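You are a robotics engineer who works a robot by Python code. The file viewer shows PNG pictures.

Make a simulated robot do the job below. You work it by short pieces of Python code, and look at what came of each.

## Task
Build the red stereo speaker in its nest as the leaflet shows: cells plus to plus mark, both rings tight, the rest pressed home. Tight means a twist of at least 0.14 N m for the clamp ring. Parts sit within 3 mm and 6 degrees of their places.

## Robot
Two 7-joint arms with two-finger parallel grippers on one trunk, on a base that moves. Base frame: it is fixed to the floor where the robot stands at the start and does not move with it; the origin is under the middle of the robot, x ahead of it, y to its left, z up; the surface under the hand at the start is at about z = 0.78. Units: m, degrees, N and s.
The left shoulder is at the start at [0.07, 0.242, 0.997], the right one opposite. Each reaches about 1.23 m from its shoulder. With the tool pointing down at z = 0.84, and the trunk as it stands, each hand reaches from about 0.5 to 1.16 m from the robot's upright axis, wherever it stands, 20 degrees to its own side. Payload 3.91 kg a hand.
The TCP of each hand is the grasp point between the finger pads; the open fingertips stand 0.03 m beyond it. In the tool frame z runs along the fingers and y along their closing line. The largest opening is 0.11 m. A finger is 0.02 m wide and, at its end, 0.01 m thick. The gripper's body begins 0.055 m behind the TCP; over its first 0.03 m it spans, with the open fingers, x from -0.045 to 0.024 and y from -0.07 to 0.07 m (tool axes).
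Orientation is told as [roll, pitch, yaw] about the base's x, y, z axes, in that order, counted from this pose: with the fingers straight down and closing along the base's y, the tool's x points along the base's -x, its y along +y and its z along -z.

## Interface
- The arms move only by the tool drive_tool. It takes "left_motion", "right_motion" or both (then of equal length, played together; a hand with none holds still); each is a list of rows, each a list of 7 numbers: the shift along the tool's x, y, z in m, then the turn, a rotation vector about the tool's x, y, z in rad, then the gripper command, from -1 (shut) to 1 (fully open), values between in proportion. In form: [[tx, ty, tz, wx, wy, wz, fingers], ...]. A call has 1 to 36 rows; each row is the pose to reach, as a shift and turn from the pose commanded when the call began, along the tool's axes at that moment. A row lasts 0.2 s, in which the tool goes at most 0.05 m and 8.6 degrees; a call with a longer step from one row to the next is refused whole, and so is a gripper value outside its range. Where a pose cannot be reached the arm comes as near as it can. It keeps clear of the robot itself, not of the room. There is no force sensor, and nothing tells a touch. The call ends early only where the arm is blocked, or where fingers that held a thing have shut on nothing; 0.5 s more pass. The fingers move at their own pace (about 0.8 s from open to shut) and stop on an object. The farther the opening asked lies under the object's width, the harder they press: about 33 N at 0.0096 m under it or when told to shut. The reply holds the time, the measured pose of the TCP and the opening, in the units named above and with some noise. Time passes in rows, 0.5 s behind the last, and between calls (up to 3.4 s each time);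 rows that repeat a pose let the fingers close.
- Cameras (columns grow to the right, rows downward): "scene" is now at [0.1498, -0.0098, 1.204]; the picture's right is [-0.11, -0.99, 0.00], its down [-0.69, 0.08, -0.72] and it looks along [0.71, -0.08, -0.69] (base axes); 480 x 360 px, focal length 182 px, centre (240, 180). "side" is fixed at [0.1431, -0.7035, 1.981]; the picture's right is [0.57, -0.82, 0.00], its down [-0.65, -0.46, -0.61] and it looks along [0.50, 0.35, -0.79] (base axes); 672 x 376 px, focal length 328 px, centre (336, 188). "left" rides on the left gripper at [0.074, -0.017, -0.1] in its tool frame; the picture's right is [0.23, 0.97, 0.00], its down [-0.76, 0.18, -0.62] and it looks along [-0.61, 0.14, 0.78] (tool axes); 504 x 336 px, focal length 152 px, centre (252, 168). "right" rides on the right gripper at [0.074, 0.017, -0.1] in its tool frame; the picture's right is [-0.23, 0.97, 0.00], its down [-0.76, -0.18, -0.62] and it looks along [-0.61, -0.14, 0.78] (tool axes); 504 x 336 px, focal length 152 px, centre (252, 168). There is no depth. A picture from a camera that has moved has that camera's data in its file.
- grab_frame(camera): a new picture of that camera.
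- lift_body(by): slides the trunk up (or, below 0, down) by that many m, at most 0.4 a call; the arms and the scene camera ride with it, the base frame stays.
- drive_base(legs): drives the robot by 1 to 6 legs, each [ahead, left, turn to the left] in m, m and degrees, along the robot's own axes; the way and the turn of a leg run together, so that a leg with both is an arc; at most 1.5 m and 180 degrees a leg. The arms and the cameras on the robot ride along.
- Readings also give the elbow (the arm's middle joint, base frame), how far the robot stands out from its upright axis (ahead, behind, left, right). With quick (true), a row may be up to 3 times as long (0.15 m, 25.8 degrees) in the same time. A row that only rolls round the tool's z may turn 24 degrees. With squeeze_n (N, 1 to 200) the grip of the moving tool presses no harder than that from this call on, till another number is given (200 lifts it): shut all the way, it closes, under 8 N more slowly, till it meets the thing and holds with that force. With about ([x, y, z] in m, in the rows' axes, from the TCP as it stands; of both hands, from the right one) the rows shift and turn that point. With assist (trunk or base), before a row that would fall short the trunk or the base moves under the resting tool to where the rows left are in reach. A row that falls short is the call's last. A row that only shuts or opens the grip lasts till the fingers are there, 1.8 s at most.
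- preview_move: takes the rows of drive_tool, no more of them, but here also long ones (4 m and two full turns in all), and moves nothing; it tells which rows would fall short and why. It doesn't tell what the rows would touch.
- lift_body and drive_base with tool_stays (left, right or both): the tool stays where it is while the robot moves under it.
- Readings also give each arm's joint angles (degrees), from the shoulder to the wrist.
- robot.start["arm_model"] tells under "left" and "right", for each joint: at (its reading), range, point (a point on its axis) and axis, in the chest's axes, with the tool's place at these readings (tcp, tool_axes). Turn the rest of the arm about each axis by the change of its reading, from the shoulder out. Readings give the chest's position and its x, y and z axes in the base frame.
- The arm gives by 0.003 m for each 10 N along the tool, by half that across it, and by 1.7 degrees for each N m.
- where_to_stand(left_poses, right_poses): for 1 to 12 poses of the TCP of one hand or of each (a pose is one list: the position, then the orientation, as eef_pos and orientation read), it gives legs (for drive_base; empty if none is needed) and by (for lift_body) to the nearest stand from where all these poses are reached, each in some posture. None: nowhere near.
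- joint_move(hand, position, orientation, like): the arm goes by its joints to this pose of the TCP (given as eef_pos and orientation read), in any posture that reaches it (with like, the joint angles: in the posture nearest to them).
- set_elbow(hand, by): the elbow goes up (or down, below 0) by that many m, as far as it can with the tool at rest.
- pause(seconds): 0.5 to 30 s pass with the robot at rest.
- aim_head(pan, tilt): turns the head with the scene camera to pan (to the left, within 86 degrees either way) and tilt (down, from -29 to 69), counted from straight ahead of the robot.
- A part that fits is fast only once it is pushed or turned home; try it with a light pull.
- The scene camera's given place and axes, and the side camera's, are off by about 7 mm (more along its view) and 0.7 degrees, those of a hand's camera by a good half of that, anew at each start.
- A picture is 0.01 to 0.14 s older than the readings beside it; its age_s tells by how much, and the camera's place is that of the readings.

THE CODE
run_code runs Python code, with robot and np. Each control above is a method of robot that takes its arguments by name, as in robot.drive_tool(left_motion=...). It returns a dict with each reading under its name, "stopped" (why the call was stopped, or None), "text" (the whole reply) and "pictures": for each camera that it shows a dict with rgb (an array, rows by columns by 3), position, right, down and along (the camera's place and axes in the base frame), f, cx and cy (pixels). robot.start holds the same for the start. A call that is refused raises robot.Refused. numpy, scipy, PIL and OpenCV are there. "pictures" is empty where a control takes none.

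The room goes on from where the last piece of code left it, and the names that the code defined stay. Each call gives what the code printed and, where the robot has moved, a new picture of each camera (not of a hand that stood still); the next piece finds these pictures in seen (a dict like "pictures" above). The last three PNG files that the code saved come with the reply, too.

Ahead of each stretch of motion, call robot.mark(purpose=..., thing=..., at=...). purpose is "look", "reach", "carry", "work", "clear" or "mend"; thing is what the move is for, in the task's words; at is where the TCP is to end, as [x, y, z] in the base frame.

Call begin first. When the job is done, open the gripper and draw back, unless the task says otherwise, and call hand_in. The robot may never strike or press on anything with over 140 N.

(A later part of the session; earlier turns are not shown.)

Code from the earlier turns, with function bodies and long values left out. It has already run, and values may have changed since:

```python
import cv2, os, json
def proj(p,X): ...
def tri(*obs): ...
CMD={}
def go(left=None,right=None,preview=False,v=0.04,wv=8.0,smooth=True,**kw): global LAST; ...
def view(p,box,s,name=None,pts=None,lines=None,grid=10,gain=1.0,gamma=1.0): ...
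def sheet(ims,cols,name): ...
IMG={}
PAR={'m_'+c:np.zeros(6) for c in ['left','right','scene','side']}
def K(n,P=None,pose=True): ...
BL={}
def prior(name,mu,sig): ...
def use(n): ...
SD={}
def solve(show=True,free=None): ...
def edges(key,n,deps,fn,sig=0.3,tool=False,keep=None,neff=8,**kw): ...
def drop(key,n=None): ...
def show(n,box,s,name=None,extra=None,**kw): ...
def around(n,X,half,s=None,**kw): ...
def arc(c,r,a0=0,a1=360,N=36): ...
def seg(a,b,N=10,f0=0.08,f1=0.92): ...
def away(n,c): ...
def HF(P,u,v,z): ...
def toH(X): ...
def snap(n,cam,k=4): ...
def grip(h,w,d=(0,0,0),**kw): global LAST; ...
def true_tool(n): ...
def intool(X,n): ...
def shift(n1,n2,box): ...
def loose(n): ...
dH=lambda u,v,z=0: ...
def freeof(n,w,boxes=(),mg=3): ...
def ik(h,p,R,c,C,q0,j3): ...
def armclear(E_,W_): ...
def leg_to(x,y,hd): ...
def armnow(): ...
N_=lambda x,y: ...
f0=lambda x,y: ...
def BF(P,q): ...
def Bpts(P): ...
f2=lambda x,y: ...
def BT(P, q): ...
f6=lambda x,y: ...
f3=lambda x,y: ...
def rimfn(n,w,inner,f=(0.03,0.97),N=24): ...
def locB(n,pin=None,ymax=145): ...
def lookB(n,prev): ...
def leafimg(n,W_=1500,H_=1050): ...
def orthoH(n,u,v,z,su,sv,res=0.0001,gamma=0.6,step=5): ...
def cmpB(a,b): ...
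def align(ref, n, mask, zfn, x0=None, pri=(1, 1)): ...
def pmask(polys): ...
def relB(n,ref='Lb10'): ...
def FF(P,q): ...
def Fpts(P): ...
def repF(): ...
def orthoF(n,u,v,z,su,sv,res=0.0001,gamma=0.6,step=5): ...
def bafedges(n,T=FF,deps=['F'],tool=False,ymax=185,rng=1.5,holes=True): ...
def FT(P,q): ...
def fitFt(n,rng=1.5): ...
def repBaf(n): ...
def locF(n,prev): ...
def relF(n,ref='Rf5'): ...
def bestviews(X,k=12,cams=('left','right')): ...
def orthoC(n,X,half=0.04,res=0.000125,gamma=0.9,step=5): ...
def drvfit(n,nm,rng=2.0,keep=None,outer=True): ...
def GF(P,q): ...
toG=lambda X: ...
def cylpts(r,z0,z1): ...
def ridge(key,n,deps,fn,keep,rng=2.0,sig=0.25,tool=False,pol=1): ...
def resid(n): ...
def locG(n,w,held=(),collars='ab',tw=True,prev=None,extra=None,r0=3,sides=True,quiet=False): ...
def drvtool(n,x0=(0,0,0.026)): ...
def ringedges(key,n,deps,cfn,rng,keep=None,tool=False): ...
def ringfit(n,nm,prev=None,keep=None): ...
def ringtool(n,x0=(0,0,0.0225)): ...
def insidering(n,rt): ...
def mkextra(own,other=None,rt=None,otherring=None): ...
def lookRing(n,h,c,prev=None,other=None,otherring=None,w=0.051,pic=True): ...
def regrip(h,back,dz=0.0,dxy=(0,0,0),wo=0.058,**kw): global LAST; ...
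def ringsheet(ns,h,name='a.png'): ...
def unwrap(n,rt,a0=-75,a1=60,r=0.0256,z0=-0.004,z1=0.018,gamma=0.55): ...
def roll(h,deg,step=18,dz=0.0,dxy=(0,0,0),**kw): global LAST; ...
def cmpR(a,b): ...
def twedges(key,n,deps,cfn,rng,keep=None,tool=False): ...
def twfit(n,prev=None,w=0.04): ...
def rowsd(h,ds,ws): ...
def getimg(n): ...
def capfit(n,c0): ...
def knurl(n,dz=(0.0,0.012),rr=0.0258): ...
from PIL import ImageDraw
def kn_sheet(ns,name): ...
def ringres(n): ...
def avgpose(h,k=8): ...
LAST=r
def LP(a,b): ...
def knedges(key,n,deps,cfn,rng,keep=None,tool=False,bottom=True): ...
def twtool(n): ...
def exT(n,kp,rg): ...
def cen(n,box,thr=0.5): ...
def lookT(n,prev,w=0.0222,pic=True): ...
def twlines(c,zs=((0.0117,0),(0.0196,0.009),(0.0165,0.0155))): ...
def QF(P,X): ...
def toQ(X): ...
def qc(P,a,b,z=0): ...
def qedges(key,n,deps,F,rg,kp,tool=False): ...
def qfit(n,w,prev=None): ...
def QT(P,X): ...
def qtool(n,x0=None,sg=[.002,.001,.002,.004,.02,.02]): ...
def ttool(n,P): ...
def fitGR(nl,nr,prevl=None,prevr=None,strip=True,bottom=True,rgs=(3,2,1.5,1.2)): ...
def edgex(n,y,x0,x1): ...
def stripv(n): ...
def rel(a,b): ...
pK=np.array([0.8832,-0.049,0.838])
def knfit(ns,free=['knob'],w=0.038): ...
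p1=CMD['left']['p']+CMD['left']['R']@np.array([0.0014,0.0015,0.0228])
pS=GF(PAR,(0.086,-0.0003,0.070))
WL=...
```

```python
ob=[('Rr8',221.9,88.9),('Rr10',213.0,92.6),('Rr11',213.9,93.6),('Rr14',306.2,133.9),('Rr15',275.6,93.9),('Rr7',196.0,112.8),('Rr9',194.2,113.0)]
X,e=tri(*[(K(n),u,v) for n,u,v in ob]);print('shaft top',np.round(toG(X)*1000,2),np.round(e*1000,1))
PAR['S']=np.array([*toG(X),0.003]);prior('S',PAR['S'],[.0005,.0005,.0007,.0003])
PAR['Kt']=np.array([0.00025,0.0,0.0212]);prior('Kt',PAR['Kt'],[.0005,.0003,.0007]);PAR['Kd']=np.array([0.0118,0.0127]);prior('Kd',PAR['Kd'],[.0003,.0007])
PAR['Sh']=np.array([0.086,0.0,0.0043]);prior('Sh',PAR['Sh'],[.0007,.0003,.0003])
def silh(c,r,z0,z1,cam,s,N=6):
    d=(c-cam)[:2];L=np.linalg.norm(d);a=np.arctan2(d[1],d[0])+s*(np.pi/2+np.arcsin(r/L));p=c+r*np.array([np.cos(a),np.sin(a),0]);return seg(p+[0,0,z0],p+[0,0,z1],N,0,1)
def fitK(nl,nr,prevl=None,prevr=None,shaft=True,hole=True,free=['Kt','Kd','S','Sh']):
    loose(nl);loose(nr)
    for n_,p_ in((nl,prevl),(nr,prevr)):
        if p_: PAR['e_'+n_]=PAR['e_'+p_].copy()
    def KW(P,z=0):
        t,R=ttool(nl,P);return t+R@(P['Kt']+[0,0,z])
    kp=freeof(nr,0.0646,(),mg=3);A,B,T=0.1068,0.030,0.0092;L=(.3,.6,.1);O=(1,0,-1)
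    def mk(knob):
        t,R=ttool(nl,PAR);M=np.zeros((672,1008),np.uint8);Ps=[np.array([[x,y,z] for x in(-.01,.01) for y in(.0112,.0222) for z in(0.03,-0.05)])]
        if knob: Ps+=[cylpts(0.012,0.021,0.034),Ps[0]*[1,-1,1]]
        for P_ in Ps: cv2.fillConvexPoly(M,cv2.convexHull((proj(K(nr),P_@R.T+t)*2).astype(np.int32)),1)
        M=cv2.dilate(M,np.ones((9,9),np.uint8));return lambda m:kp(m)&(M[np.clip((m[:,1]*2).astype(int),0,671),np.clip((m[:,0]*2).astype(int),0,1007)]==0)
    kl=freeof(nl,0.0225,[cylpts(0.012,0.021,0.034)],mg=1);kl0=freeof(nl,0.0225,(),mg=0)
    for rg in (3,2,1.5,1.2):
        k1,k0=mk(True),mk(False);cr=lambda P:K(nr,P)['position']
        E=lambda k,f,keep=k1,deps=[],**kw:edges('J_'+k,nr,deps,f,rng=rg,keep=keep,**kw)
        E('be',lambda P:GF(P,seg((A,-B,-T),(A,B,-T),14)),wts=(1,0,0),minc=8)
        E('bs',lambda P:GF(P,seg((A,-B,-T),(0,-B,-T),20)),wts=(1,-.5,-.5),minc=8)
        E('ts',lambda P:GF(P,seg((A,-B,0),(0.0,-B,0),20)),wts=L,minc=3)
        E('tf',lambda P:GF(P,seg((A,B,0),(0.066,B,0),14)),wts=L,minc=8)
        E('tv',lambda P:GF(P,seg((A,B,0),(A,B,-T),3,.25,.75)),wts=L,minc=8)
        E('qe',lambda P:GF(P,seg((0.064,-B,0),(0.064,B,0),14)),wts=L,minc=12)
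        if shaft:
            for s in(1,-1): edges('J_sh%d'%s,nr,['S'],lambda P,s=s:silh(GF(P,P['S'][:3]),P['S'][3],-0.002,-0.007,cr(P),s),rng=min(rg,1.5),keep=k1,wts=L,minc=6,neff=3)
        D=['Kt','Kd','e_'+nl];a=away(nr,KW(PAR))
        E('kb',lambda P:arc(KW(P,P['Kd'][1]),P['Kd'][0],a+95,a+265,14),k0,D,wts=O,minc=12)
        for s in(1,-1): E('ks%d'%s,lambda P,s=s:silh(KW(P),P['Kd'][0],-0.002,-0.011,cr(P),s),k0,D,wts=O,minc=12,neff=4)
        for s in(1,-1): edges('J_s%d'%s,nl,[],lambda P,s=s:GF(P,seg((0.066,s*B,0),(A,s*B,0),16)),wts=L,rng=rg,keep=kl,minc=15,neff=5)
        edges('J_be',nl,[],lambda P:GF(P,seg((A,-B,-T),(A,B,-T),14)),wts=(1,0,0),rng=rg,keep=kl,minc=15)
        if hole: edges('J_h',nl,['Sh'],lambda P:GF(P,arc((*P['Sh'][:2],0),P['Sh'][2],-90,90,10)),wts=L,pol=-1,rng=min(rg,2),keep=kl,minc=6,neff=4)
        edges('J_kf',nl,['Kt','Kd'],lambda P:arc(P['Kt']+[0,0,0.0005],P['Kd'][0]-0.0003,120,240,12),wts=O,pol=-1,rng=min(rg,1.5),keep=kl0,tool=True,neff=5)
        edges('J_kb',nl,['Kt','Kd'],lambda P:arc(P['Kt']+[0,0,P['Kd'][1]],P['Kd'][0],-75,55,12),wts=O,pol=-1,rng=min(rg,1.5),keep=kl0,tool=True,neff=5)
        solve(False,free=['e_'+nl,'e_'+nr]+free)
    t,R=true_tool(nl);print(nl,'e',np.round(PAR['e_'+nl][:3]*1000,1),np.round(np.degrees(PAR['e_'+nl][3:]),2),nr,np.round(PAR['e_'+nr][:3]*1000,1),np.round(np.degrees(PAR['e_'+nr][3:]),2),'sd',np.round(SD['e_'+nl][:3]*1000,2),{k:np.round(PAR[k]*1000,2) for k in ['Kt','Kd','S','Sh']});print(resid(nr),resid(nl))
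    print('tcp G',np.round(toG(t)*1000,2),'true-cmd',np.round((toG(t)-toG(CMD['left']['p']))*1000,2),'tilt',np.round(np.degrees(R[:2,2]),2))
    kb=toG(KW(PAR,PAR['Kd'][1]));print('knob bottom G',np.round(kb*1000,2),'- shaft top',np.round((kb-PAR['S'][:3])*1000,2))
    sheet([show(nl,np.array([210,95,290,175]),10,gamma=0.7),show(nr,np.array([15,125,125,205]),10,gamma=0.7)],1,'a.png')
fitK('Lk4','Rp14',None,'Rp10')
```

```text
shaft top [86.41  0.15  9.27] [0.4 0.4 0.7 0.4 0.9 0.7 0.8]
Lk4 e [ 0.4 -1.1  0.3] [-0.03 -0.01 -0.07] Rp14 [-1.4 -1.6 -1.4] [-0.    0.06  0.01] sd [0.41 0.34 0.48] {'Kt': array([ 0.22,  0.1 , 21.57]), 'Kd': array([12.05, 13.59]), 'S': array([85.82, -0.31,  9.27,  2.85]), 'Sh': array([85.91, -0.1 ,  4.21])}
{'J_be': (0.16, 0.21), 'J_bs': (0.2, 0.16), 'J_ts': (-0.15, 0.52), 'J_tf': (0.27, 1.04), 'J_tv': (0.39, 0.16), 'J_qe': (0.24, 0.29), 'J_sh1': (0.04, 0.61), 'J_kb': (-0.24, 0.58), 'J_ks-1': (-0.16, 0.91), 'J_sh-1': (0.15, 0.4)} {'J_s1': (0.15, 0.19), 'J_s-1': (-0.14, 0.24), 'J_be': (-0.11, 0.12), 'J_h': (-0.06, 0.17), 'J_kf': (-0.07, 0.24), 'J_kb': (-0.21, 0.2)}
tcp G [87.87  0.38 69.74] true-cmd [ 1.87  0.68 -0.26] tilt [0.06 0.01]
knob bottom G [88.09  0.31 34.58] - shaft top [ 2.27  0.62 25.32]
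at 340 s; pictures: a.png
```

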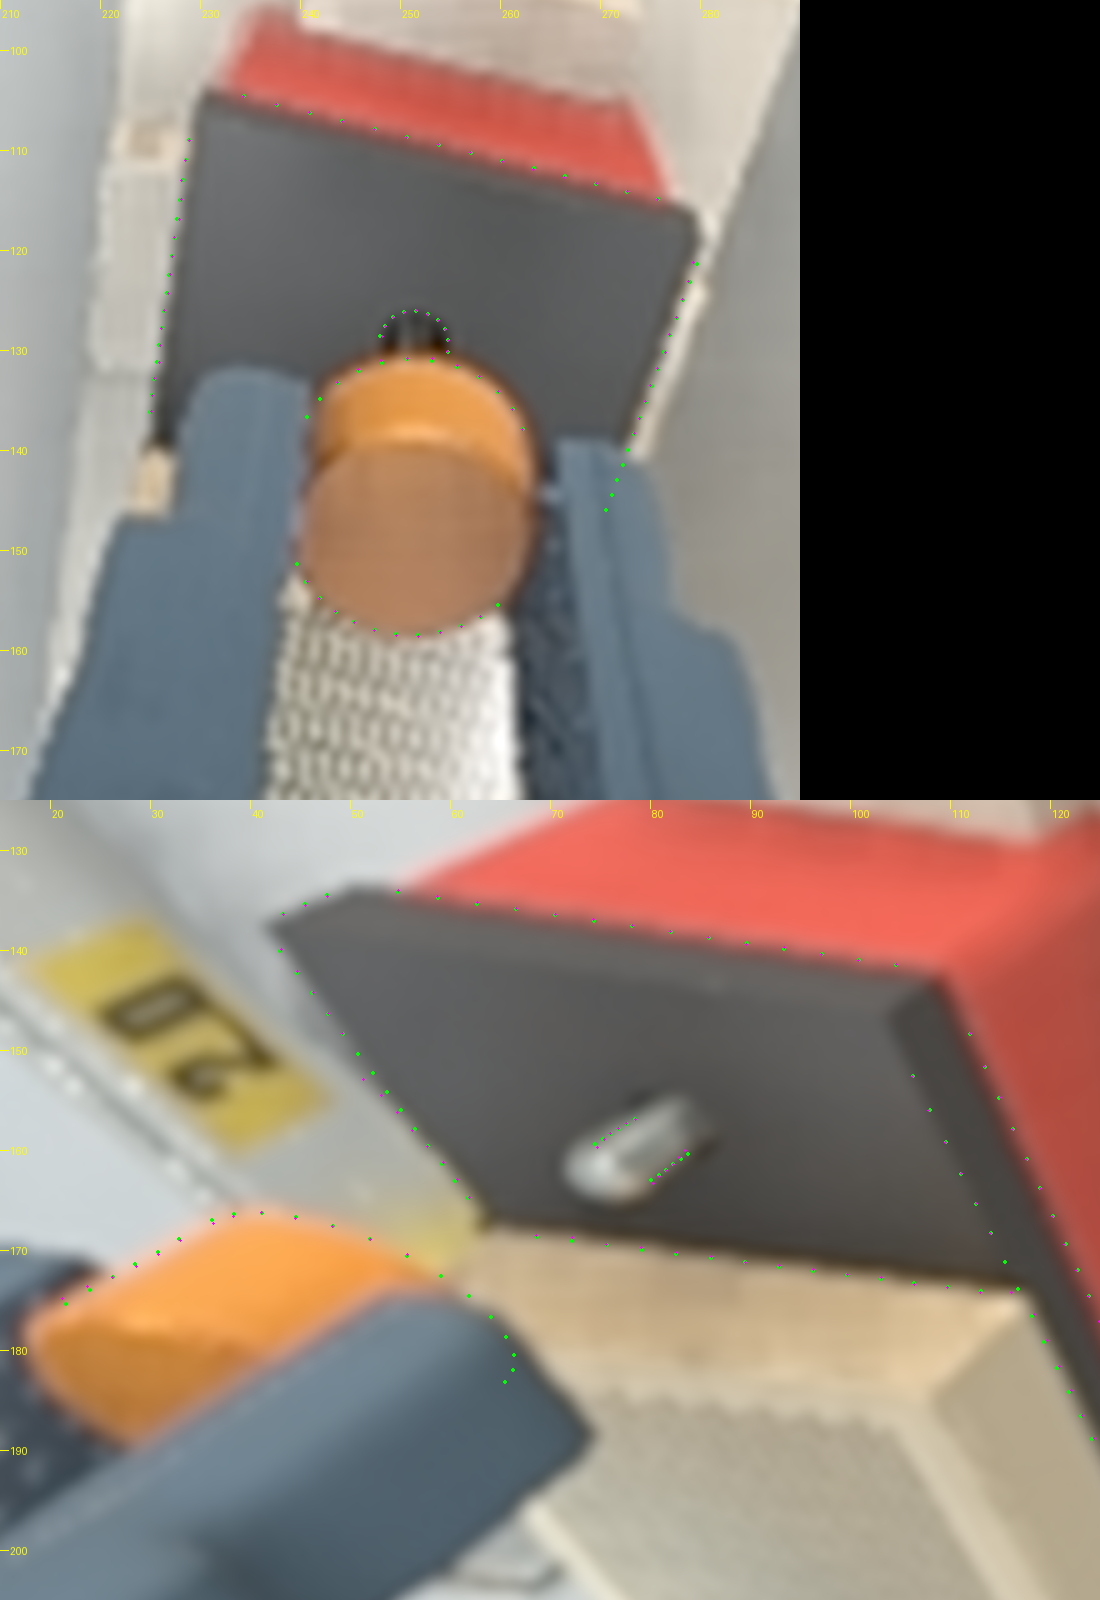

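```python
p1=CMD['left']['p']+dH(-0.0021,-0.0005,-0.023)
robot.mark(purpose='carry',thing='knob',at=[float(x) for x in p1])
r=go(left=[dict(d=dH(-0.0021,-0.0005,-0.014),t=1.5),dict(p=p1,t=1.6)],smooth=0.9)
snap('Lk5','left',8);snap('Rp15','right',8)
fitK('Lk5','Rp15',None,'Rp14',shaft=False,hole=False)
```

```text
left tcp [ 0.6908 -0.3579  0.8907] err mm [0.7 0.4 0.1] read err [-0.8 -0.1 -1.8] rot err [-0.11  0.02  0.23] yaw 86.1 w 0.0225 
   q [64.8, 3.1, -101.5, 84.0, -115.0, 75.6, -5.4] elbow [0.6325, 0.1263, 1.224] t 340.7
Lk5 e [-0.9 -1.  -0.9] [ 0.02  0.03 -0.06] Rp15 [-1.8 -1.2 -1.2] [-0.06  0.04 -0.06] sd [0.37 0.27 0.27] {'Kt': array([ 0.15,  0.09, 21.4 ]), 'Kd': array([12.17, 13.84]), 'S': array([85.82, -0.31,  9.27,  2.85]), 'Sh': array([85.91, -0.1 ,  4.21])}
{'J_be': (-0.14, 0.31), 'J_bs': (0.13, 0.16), 'J_ts': (-0.16, 0.68), 'J_tf': (0.1, 0.55), 'J_tv': (0.47, 0.16), 'J_qe': (-0.25, 0.25), 'J_kb': (0.46, 0.16), 'J_ks-1': (-0.19, 0.51)} {'J_s1': (0.19, 0.26), 'J_s-1': (-0.39, 0.17), 'J_be': (0.28, 0.17), 'J_kf': (-0.61, 0.37), 'J_kb': (-0.15, 0.16)}
tcp G [84.5  -0.96 46.24] true-cmd [ 0.6  -0.16 -0.76] tilt [0.05 0.11]
knob bottom G [84.58 -1.03 11.  ] - shaft top [-1.24 -0.72  1.73]
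at 341 s; pictures: scene, left, side, a.png
```

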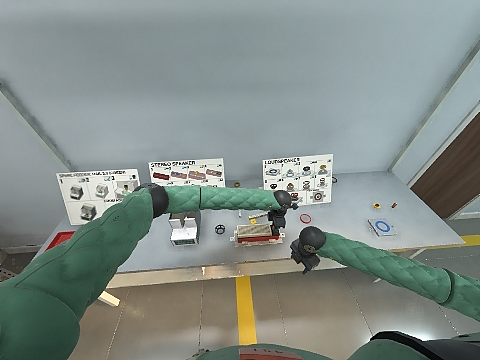

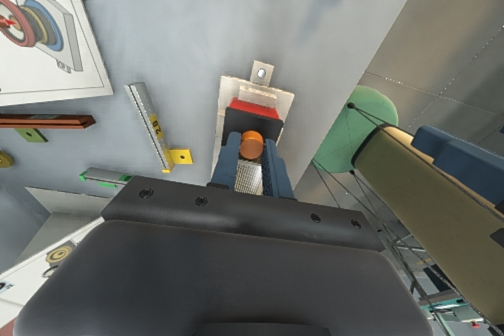

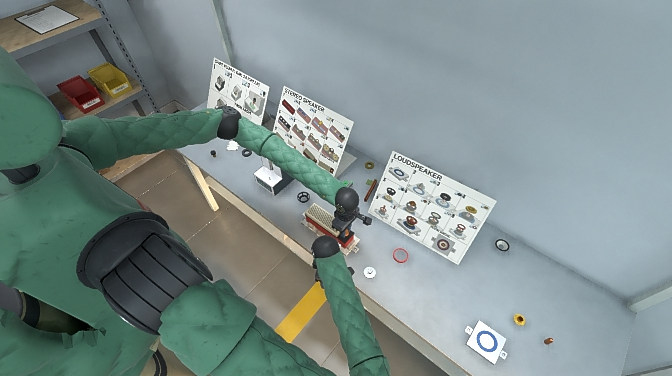

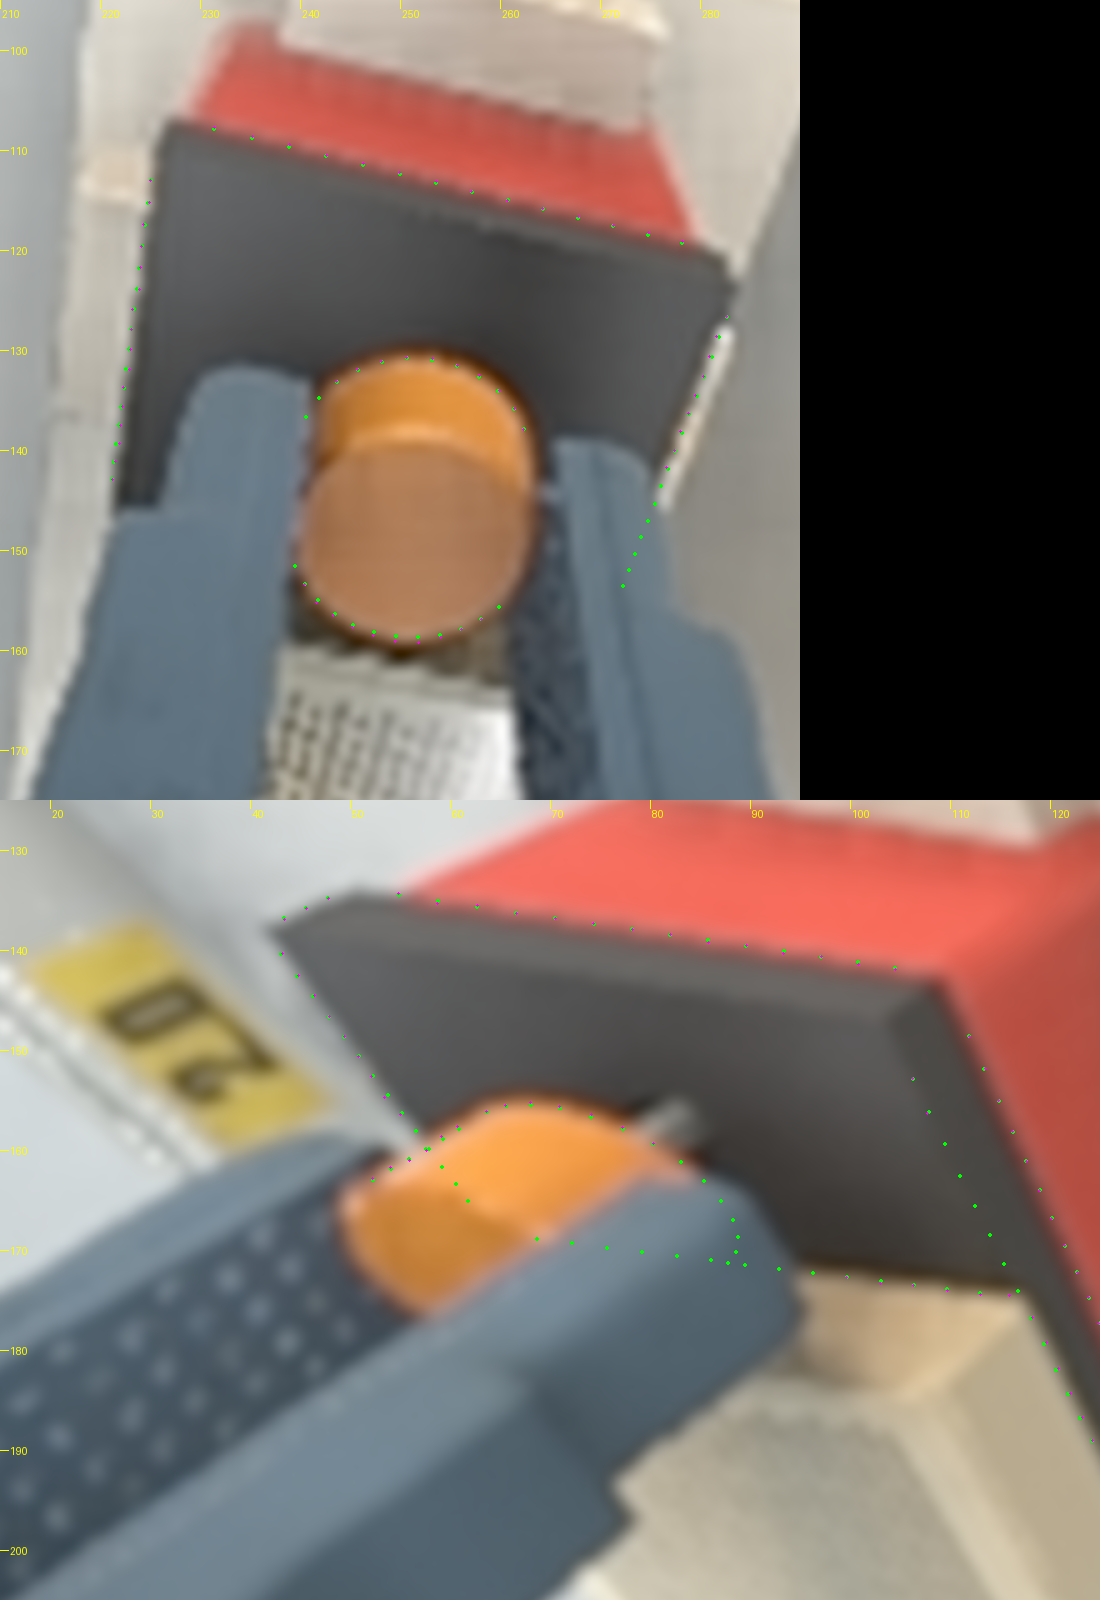

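```python
p1=CMD['left']['p']+dH(0.001,0.0006,-0.0075)
robot.mark(purpose='carry',thing='knob',at=[float(x) for x in p1])
r=go(left=[dict(d=dH(0.001,0.0006,-0.0008),t=1.3),dict(p=p1,t=3)],smooth=0.5)
snap('Lk6','left',8);snap('Rp16','right',8)
fitK('Lk6','Rp16',None,'Rp15',shaft=False,hole=False,free=[])
```

```text
left tcp [ 0.6918 -0.3582  0.8825] err mm [ 1.1  1.1 -0.6] read err [ 0.1  0.2 -1. ] rot err [-0.08  0.18  0.27] yaw 86.1 w 0.0225 
   q [64.4, 2.9, -101.7, 83.2, -115.2, 75.1, -5.8] elbow [0.6304, 0.1207, 1.2186] t 342.0
Lk6 e [-0.2 -1.  -0.4] [ 0.03  0.03 -0.03] Rp16 [-1.8 -1.4 -1.1] [-0.06  0.02 -0.02] sd [0.36 0.26 0.25] {'Kt': array([ 0.15,  0.09, 21.4 ]), 'Kd': array([12.17, 13.84]), 'S': array([85.82, -0.31,  9.27,  2.85]), 'Sh': array([85.91, -0.1 ,  4.21])}
{'J_be': (-0.14, 0.28), 'J_bs': (0.19, 0.16), 'J_ts': (-0.21, 0.5), 'J_tf': (-0.0, 0.21), 'J_tv': (0.54, 0.16), 'J_qe': (-0.55, 0.16), 'J_kb': (0.25, 0.44), 'J_ks-1': (-0.59, 0.31)} {'J_s1': (0.03, 0.26), 'J_s-1': (-0.2, 0.57), 'J_be': (0.31, 0.18), 'J_kf': (-0.61, 0.24), 'J_kb': (-0.05, 0.14)}
tcp G [84.73  0.67 38.52] true-cmd [-0.17  0.87 -0.98] tilt [-0.1   0.15]
knob bottom G [84.79  0.51  3.28] - shaft top [-1.03  0.82 -5.99]
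at 342 s; pictures: scene, left, side, a.png
```

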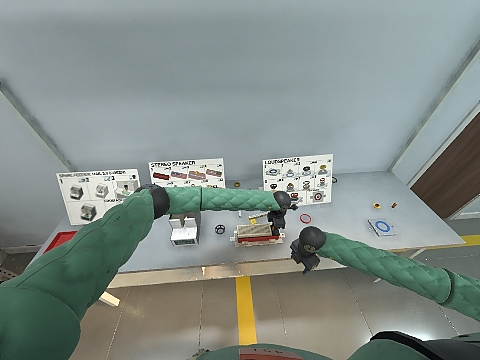

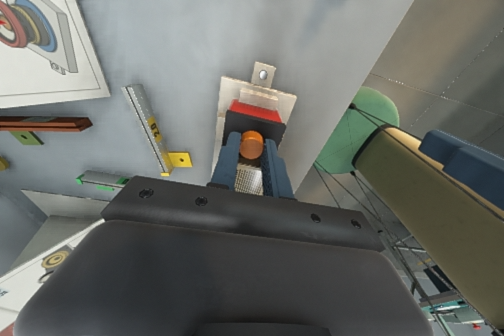

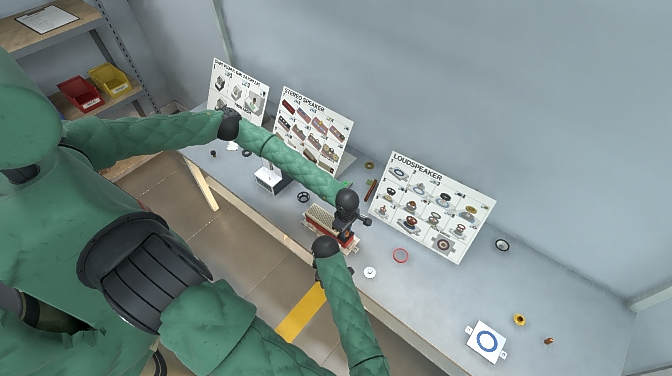

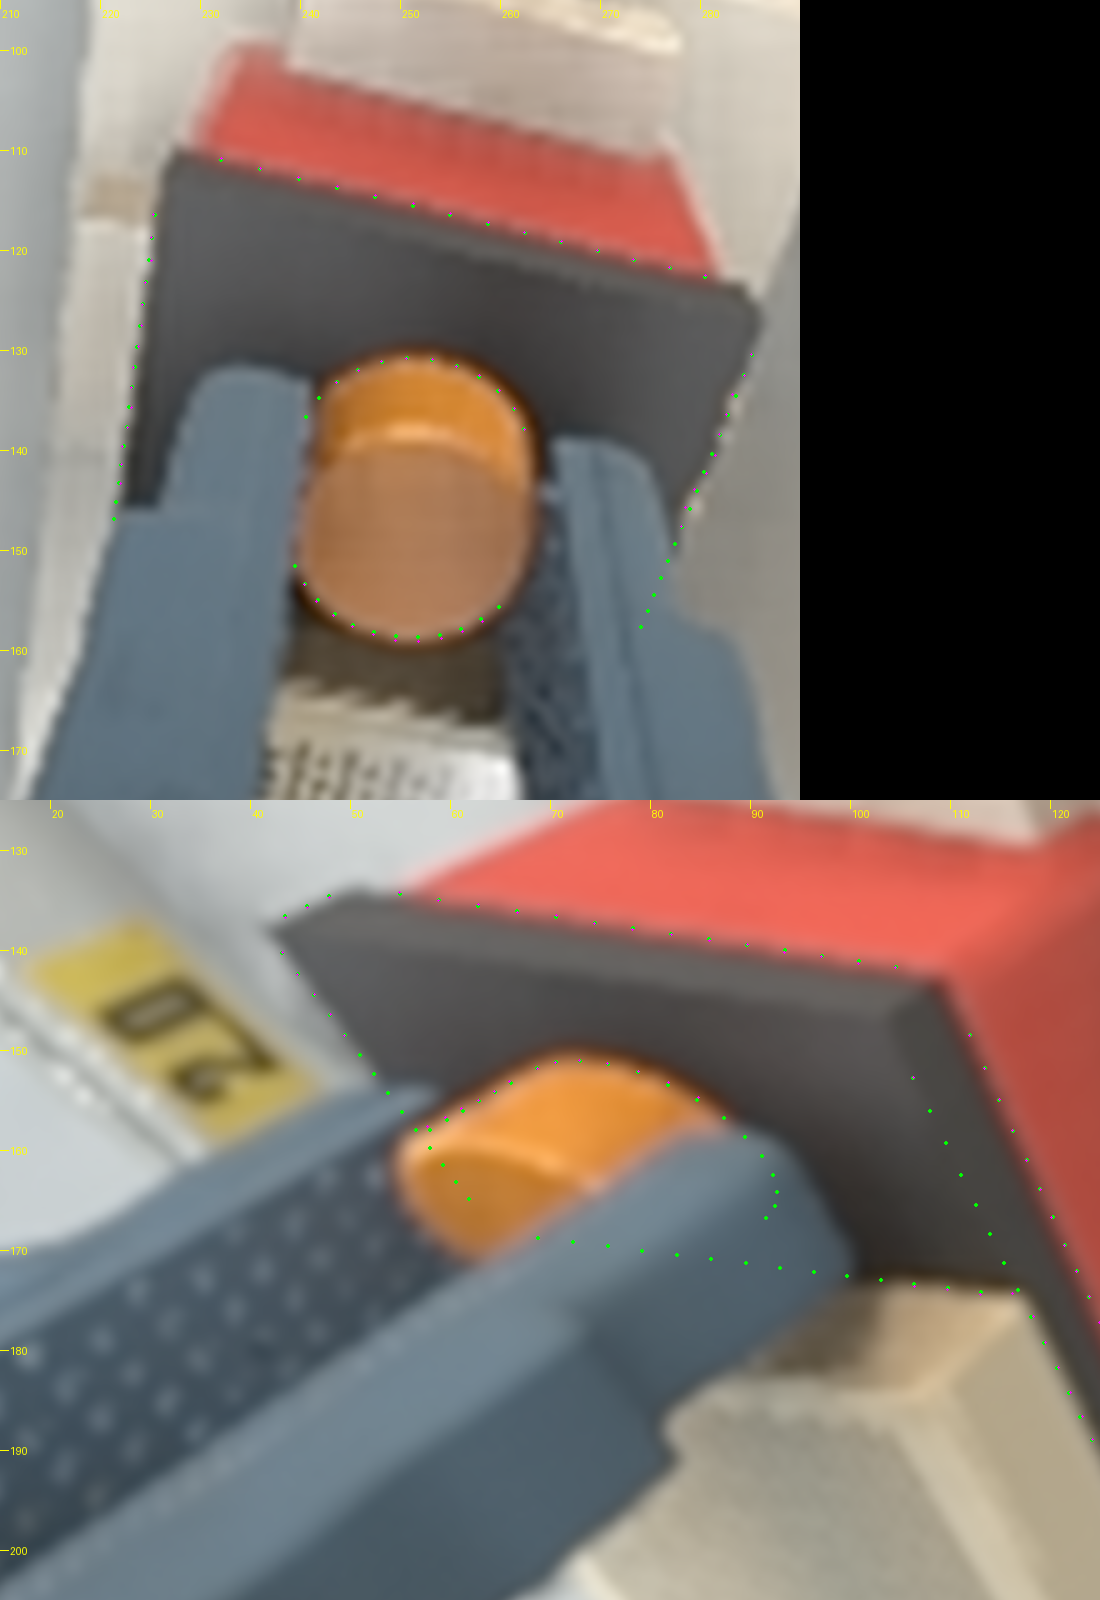

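```python
p1=CMD['left']['p']+dH(0.0003,-0.0002,-0.011)
robot.mark(purpose='work',thing='knob',at=[float(x) for x in p1])
r=go(left=[dict(p=p1,t=4)],smooth=1)
snap('Lk7','left',8);snap('Rp17','right',8)
print('knob in fingers',shift('Lk6','Lk7',(242,128,260,162)))
fitK('Lk7','Rp17',None,'Rp16',shaft=False,hole=False,free=[])
def relk(a,b): print(a,b,'knob',shift(a,b,(62,148,80,166)),'finger',shift(a,b,(84,155,102,172)),'baffle',shift(a,b,(40,130,56,142)),shift(a,b,(100,136,116,150)),'grille',shift(a,b,(105,176,120,192)),'nest',shift(a,b,(88,86,116,110)),shift(a,b,(136,140,150,165)))
relk('Rp16','Rp17')
```

```text
left tcp [ 0.6902 -0.3585  0.8803] err mm [-0.3  1.1  8.2] read err [0.8 0.2 7.6] rot err [0.1  0.01 0.18] yaw 86.1 w 0.0225 
   q [64.2, 2.5, -101.8, 82.4, -115.3, 74.9, -6.1] elbow [0.6305, 0.1193, 1.2171] t 343.2
knob in fingers (0.06, -0.01, 0.99)
Lk7 e [ 0.9 -1.9 -0.4] [ 0.    0.01 -0.05] Rp17 [-2.6 -1.6 -0.5] [-0.06  0.02  0.01] sd [0.36 0.26 0.27] {'Kt': array([ 0.15,  0.09, 21.4 ]), 'Kd': array([12.17, 13.84]), 'S': array([85.82, -0.31,  9.27,  2.85]), 'Sh': array([85.91, -0.1 ,  4.21])}
{'J_be': (-0.13, 0.23), 'J_bs': (0.22, 0.19), 'J_ts': (-0.17, 0.56), 'J_tf': (-0.0, 0.24), 'J_tv': (0.68, 0.0), 'J_qe': (-0.33, 0.27), 'J_kb': (0.46, 0.28), 'J_ks-1': (-0.35, 0.26)} {'J_s1': (0.08, 0.26), 'J_s-1': (-0.23, 0.52), 'J_be': (0.29, 0.15), 'J_kf': (-0.73, 0.29), 'J_kb': (0.05, 0.21)}
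tcp G [85.94  0.37 36.27] true-cmd [0.74 0.77 7.77] tilt [0.08 0.3 ]
knob bottom G [85.9   0.32  1.02] - shaft top [ 0.08  0.63 -8.24]
Rp16 Rp17 knob (0.93, -2.88, 0.99) finger (0.56, -2.76, 1.0) baffle (-0.67, -0.71, 1.0) (-0.45, -0.61, 1.0) grille (-0.4, -0.63, 0.96) nest (-0.3, -0.36, 0.92) (-0.42, -0.29, 0.98)
at 343 s; pictures: scene, side, a.png
```

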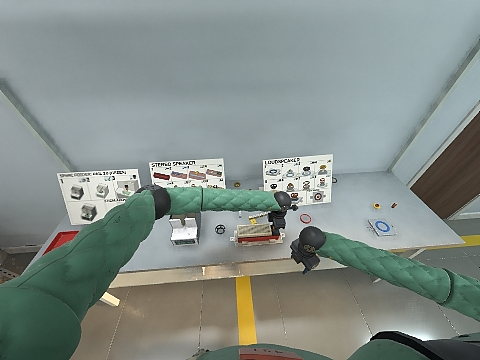

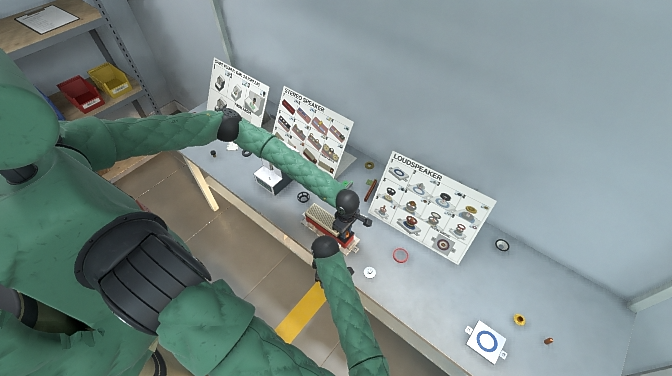

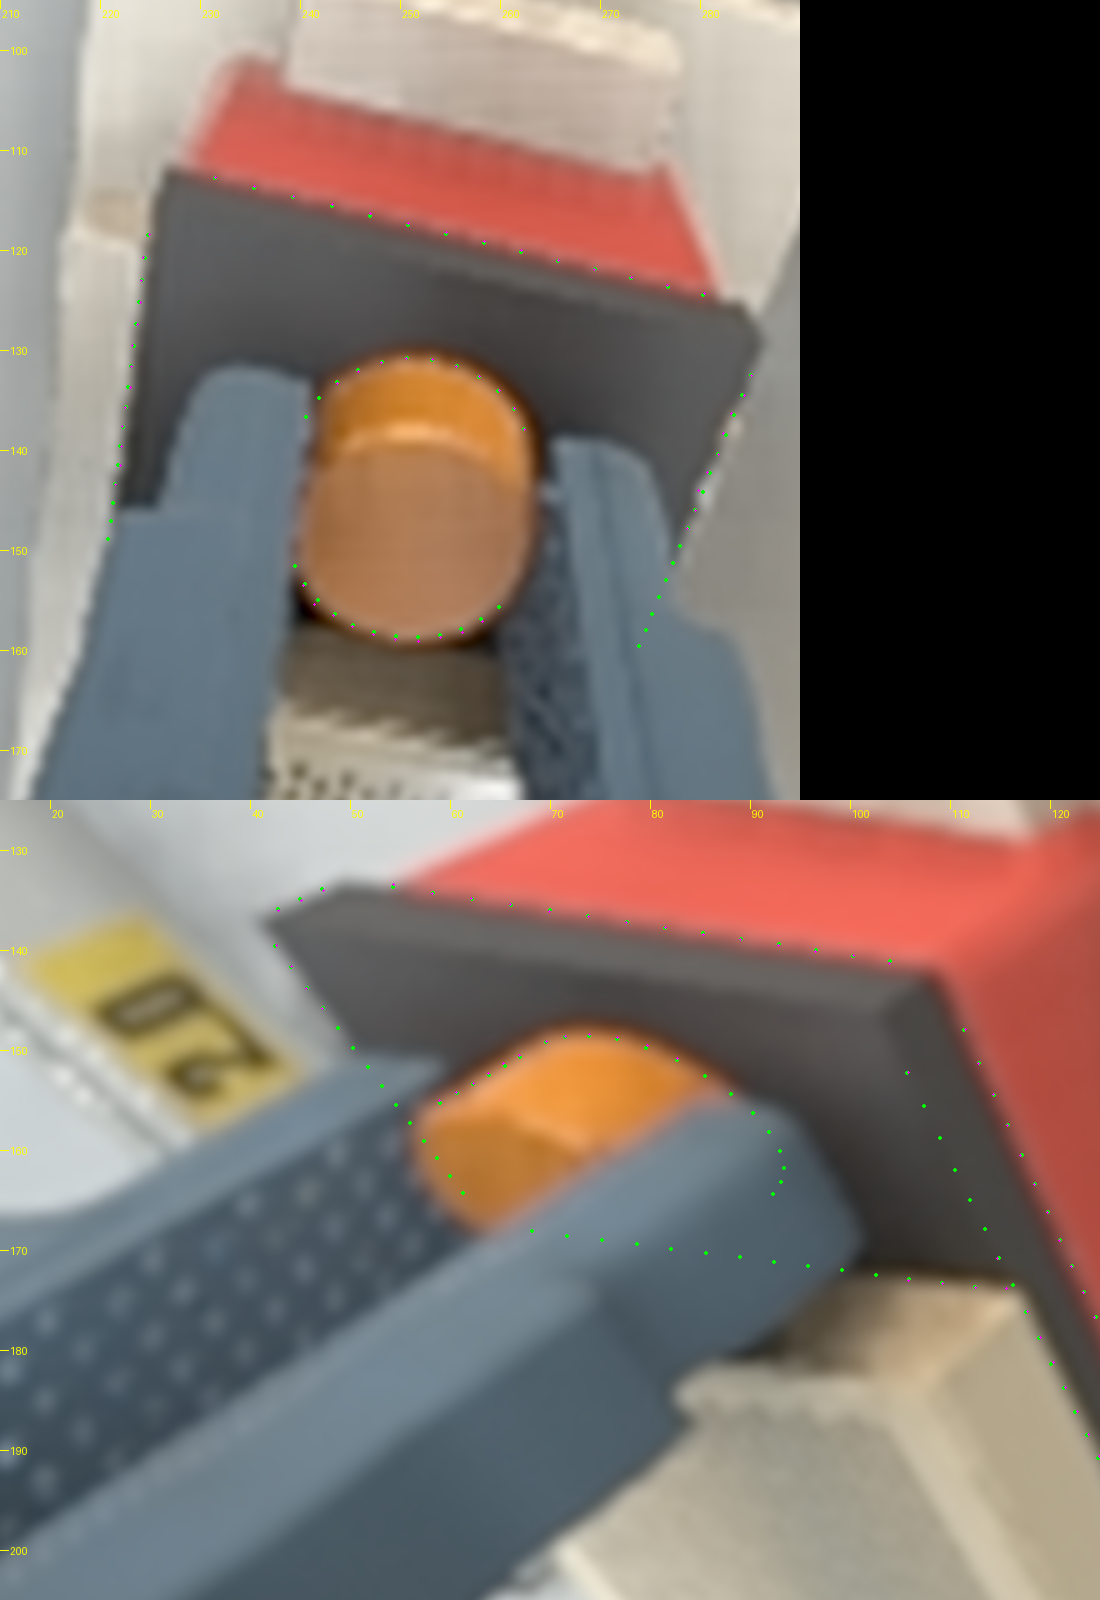

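```python
p1=CMD['left']['p']+dH(0,0,0.0115)
robot.mark(purpose='work',thing='knob',at=[float(x) for x in p1])
r=go(left=[dict(p=p1,t=3.5)],smooth=1)
snap('Lk8','left',8);snap('Rp18','right',8)
print('knob in fingers',shift('Lk6','Lk8',(242,128,260,162)))
fitK('Lk8','Rp18',None,'Rp16',shaft=False,hole=False,free=[])
relk('Rp17','Rp18')
```

```text
left tcp [ 0.6903 -0.3594  0.8837] err mm [-0.2  0.2  0.1] read err [ 0.3 -0.3 -0.6] rot err [-0.12  0.02  0.22] yaw 86.1 w 0.0225 
   q [64.5, 2.8, -101.7, 83.3, -115.2, 75.2, -5.7] elbow [0.6289, 0.1227, 1.2206] t 344.5
knob in fingers (-0.04, -0.02, 1.0)
Lk8 e [ 0.7 -0.9 -0.5] [ 0.03  0.02 -0.05] Rp18 [-1.5 -1.3 -0.1] [-0.06  0.01 -0.1 ] sd [0.37 0.26 0.25] {'Kt': array([ 0.15,  0.09, 21.4 ]), 'Kd': array([12.17, 13.84]), 'S': array([85.82, -0.31,  9.27,  2.85]), 'Sh': array([85.91, -0.1 ,  4.21])}
{'J_be': (-0.15, 0.18), 'J_bs': (0.19, 0.15), 'J_ts': (-0.19, 0.67), 'J_tf': (0.03, 0.25), 'J_tv': (0.68, 0.0), 'J_qe': (-0.45, 0.37), 'J_kb': (0.4, 0.49), 'J_ks-1': (-0.58, 0.24)} {'J_s1': (0.14, 0.21), 'J_s-1': (-0.35, 0.28), 'J_be': (0.37, 0.16), 'J_kf': (-0.52, 0.25), 'J_kb': (-0.02, 0.16)}
tcp G [85.77  0.14 39.64] true-cmd [ 0.57  0.54 -0.36] tilt [0.07 0.11]
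knob bottom G [85.84  0.09  4.39] - shaft top [ 0.03  0.39 -4.87]
Rp17 Rp18 knob (-1.69, 2.4, 0.99) finger (-1.27, 2.4, 0.99) baffle (0.82, 0.58, 1.0) (0.59, 0.45, 1.0) grille (0.57, 0.45, 0.92) nest (0.52, 0.39, 0.93) (0.5, 0.27, 0.99)
at 344 s; pictures: scene, left, side, a.png
```

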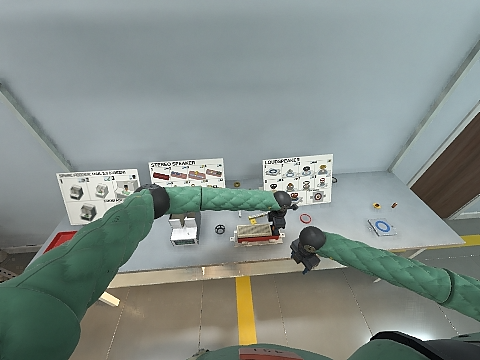

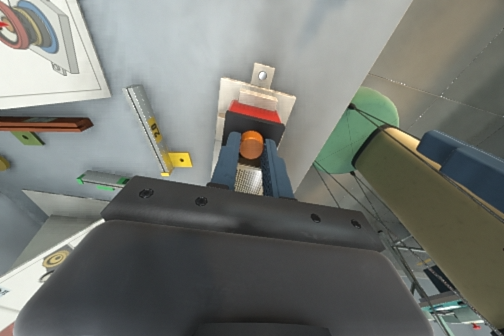

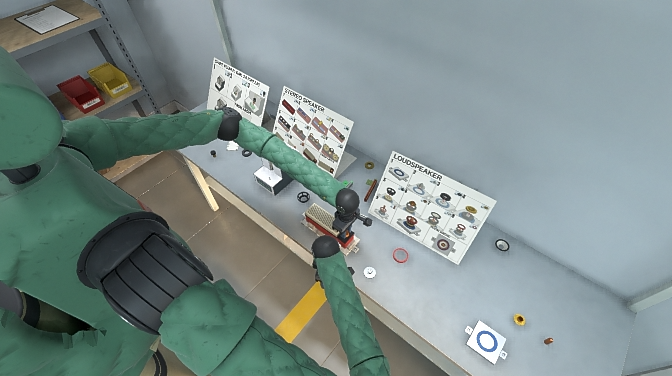

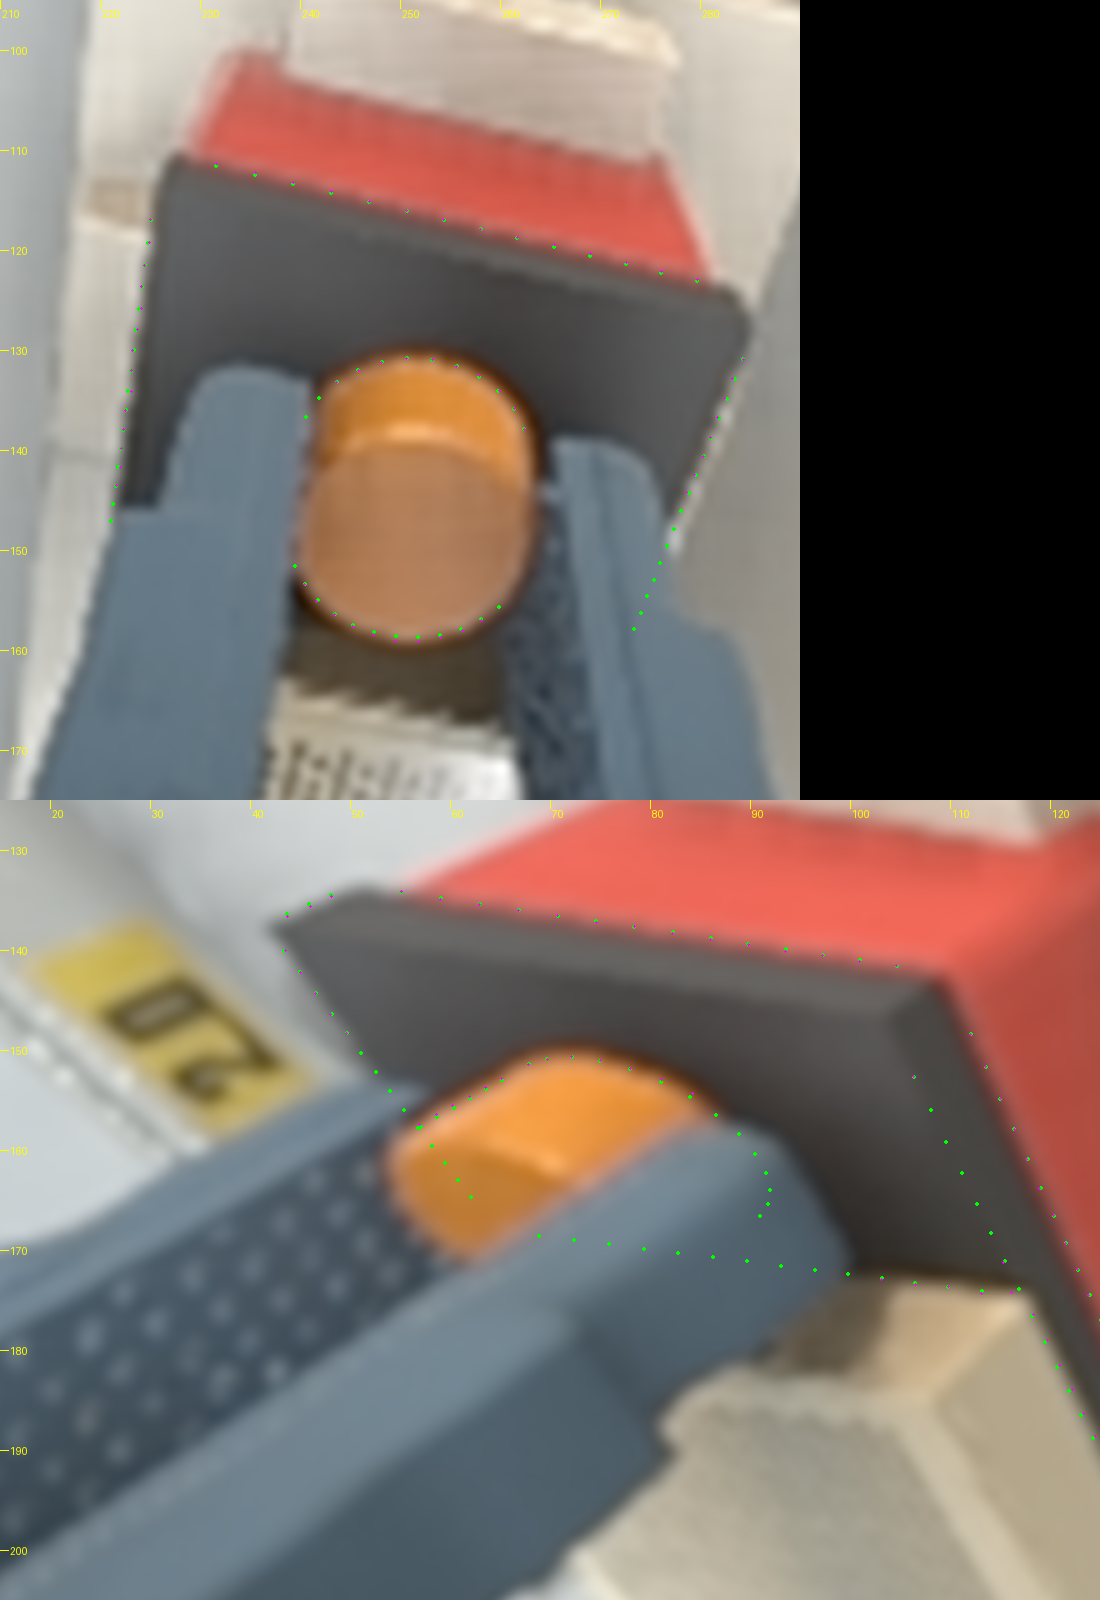

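```python
for k in ['B','Bd','Bt','bpin1','bpin2','sh1','sh2','seat1','seat2','pinN','pinF','H','Hd','F','Fd','Fe','Dd','shaft']: print(k,np.round(PAR[k],4),np.round(toH(PAR[k][:3])*1000,1) if k in('bpin1','bpin2','pinN','pinF','shaft','sh1','sh2') else '')
print(list(IMG))
Xb=HF(PAR,0.07,0,0.02);print([(float(a),b,c) for a,b,c in bestviews(Xb,40)])
```

```text
B [1.1741 0.6418 0.7811 0.0467] 
Bd [ 0.0293  0.0229  0.024   0.0179  0.0148  0.0071  0.0109 -0.0039 -0.0232  0.0085  0.0152  0.0537] 
Bt [ 0.014   0.      0.0292 -0.0105  0.0006 -0.004 ] 
bpin1 [ 0.676  -0.3203  0.8047] [ 47.  -17.5   9.2]
bpin2 [ 0.6722 -0.368   0.8039] [ 94.8 -18.1   8.4]
sh1 [ 0.8991 -0.8234  0.791 ] [533.7 239.4  -4.5]
sh2 [ 0.9299 -0.832   0.791 ] [540.2 270.8  -4.5]
seat1 [ 0.7014 -0.2061  0.8066 -1.6392 -0.0496] 
seat2 [ 0.6966 -0.2767  0.8067 -1.6391  0.0234] 
pinN [ 0.6831 -0.2408  0.8229] [-32.8 -15.9  27.4]
pinF [ 0.7149 -0.243   0.8225] [-32.8  16.   27.1]
H [ 0.6967 -0.2746  0.7955 -0.0684] 
Hd [ 0.107   0.0298  0.0379 -0.0683  0.0025  0.0277  0.0058] 
F [ 0.655  -0.7303  0.7948  3.0729] 
Fd [ 0.1068  0.03    0.086   0.0588 -0.1021  0.0254  0.0087] 
Fe [-0.0211  0.053   0.023   0.02    0.0046  0.017   0.0174  0.0089  0.0043] 
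Dd [0.0198 0.0008 0.0172] 
shaft [ 0.6913 -0.3604  0.8544] [86.   0.5 58.9]
['l0', 'l1', 'L2', 'r0', 'r1', 'R1', 'R2', 's0', 's1', 's3', 'sd', 'L3', 'L4', 'L5', 's5', 'sd5', 'L6', 'L7', 'L8', 'L9', 'L10', 'L11', 'L12', 'L13', 'L14', 'L15', 'L16', 'L17', 'L18', 'L19', 'L20', 'L21', 'R3', 'L22', 'R4', 'R5', 'R6', 'R7', 'R8', 'R9', 'R10', 'R11', 'R12', 'R13', 'R14', 'R15', 'R16', 'R17', 'R18', 's18', 'sd18', 'L23', 'L24', 'Lb0', 'Lb1', 'Sb1', 'Db1', 'Lb2', 'Lb3', 'Lb4', 'Lb5', 'Rb5', 'Lb6', 'Lb7', 'Lb8', 'Lb9', 'Lb10', 'Lb11', 'Lb12', 'Lb13', 'Lb14', 'Lb15', 'Lb16', 'Lb17', 'Lb18', 'Lb19', 'Lb20', 'Lb21', 'Lb22', 'Lb23', 'Lb24', 'Lb25', 'Lb26', 'Lb27', 'Lb28', 'Rf1', 'Ld1', 'Rf2', 'Rf3', 'Rf4', 'Sf4', 'Df4', 'tRf2', 'tRf3', 'tRf4', 'Rf5', 'tRf5', 'Rf6', 'tRf6', 'Rf7', 'tRf7', 'Sf7', 'Df7', 'Rf8', 'Ld2', 'Rf9', 'Ld3', 'Ld4', 'Rd1', 'Ld5', 'Rd2', 'Ld6', 'Rd3', 'Ld7', 'Lr1', 'Rd4', 'Lr2', 'Rd5', 'Lr3', 'Rd6', 'Rd7', 'Rd8', 'Lr4', 'Rr1', 'Lr5', 'Rr2', 'Lr6', 'Rr3', 'Lr7', 'Lr8', 'Lr9', 'Lr10', 'Lr11', 'Lr12', 'Lr13', 'Lt1', 'Rr4', 'Rr5', 'Lt2', 'Rr6', 'Lt3', 'Rr7', 'Rr8', 'Rr9', 'Rr10', 'Rr11', 'Rr12', 'Rr13', 'Rr14', 'Rr15', 'Rr16', 'sc_k', 'sd_k', 'Lt4', 'Rp1', 'Lt5', 'Rp2', 'Lt6', 'Rp3', 'Lt7', 'Rp4', 'Lt8', 'Rp5', 'sc_g', 'sd_g', 'Rp6', 'Lg1', 'Rp7', 'Lg2', 'Lg3', 'Lg4', 'Rp8', 'Lg5', 'Rp9', 'Lg6', 'Rp10', 'Lg7', 'Rp11', 'Lg8', 'Rp12', 'Lk1', 'Rp13', 'Lk2', 'Lk3', 'Lk4', 'Rp14', 'Lk5', 'Rp15', 'Lk6', 'Rp16', 'Lk7', 'Rp17', 'Lk8', 'Rp18']
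[(1.55, 'L20', 8), (1.52, 'L21', 8), (1.36, 'L19', 8), (1.26, 'Lt7', 8), (1.26, 'Lg7', 8), (1.25, 'Lt6', 8), (1.25, 'Lg6', 8), (1.24, 'Lg8', 9), (1.23, 'Lt8', 7), (1.23, 'Lt5', 7), (1.22, 'Rf9', 7), (1.22, 'Rf7', 7), (1.21, 'Rf6', 7), (1.21, 'L7', 47), (1.2, 'Rf8', 7), (1.2, 'Lg5', 8), (1.16, 'Rf5', 7), (1.14, 'Lb27', 28), (1.14, 'Lb25', 28), (1.14, 'Lb24', 28), (1.14, 'Lb23', 28), (1.14, 'Lb21', 28), (1.13, 'Lt4', 7), (1.13, 'Lb22', 28), (1.13, 'Lb19', 27), (1.13, 'Lb18', 27), (1.13, 'Lb15', 27), (1.13, 'Lb14', 28), (1.13, 'L18', 7), (1.12, 'Lr7', 36), (1.12, 'Lb9', 27), (1.12, 'Lb8', 27), (1.12, 'Lb26', 27), (1.12, 'Lb20', 27), (1.12, 'Lb17', 27), (1.12, 'Lb16', 27), (1.12, 'Lb13', 27), (1.12, 'Lb10', 27), (1.12, 'L6', 48), (1.11, 'Ld4', 26)]
at 344 s; pictures: none, as the robot has not moved
```

```python
sheet([around(n,Xb,55,5.6,gamma=0.6) for n in ['L7','L20','Lb7','Lb20','Lb27','Lb28']],3,'a.png')
Bc=np.array([1.1741,0.6418,0.80]);bv=bestviews(Bc,30);print([(float(a),b,c) for a,b,c in bv])
def plain(n,X,half,s,**kw):
    u=proj(K(n),X);im=view(K(n),np.array([int(u[0]-half),int(u[1]-half),int(u[0]-half)+2*half,int(u[1]-half)+2*half]),s,**kw);ImageDraw.Draw(im).text((30,30),n,fill=(255,0,0));return im
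sheet([plain(n,Bc,45,7,gamma=0.7) for n in ['L24','Lb0','Lb1','Lb2','Lb3','Lb4']],3,'b.png')
sheet([plain(n,Xb,40,8,gamma=0.6) for n in ['Rb5','Rf1','Rf2','Rf3','Rf4','R18']],3,'c.png')
```

```text
[(1.13, 'Lb3', 27), (1.13, 'Lb2', 27), (0.76, 'Lb1', 18), (0.62, 'L15', 68), (0.44, 'Lb0', 11), (0.44, 'L24', 11), (0.4, 'Lb4', 11), (0.24, 'L23', 15), (0.23, 'Rr16', 80), (0.23, 'Rr15', 80)]
at 344 s; pictures: a.png, b.png, c.png
```

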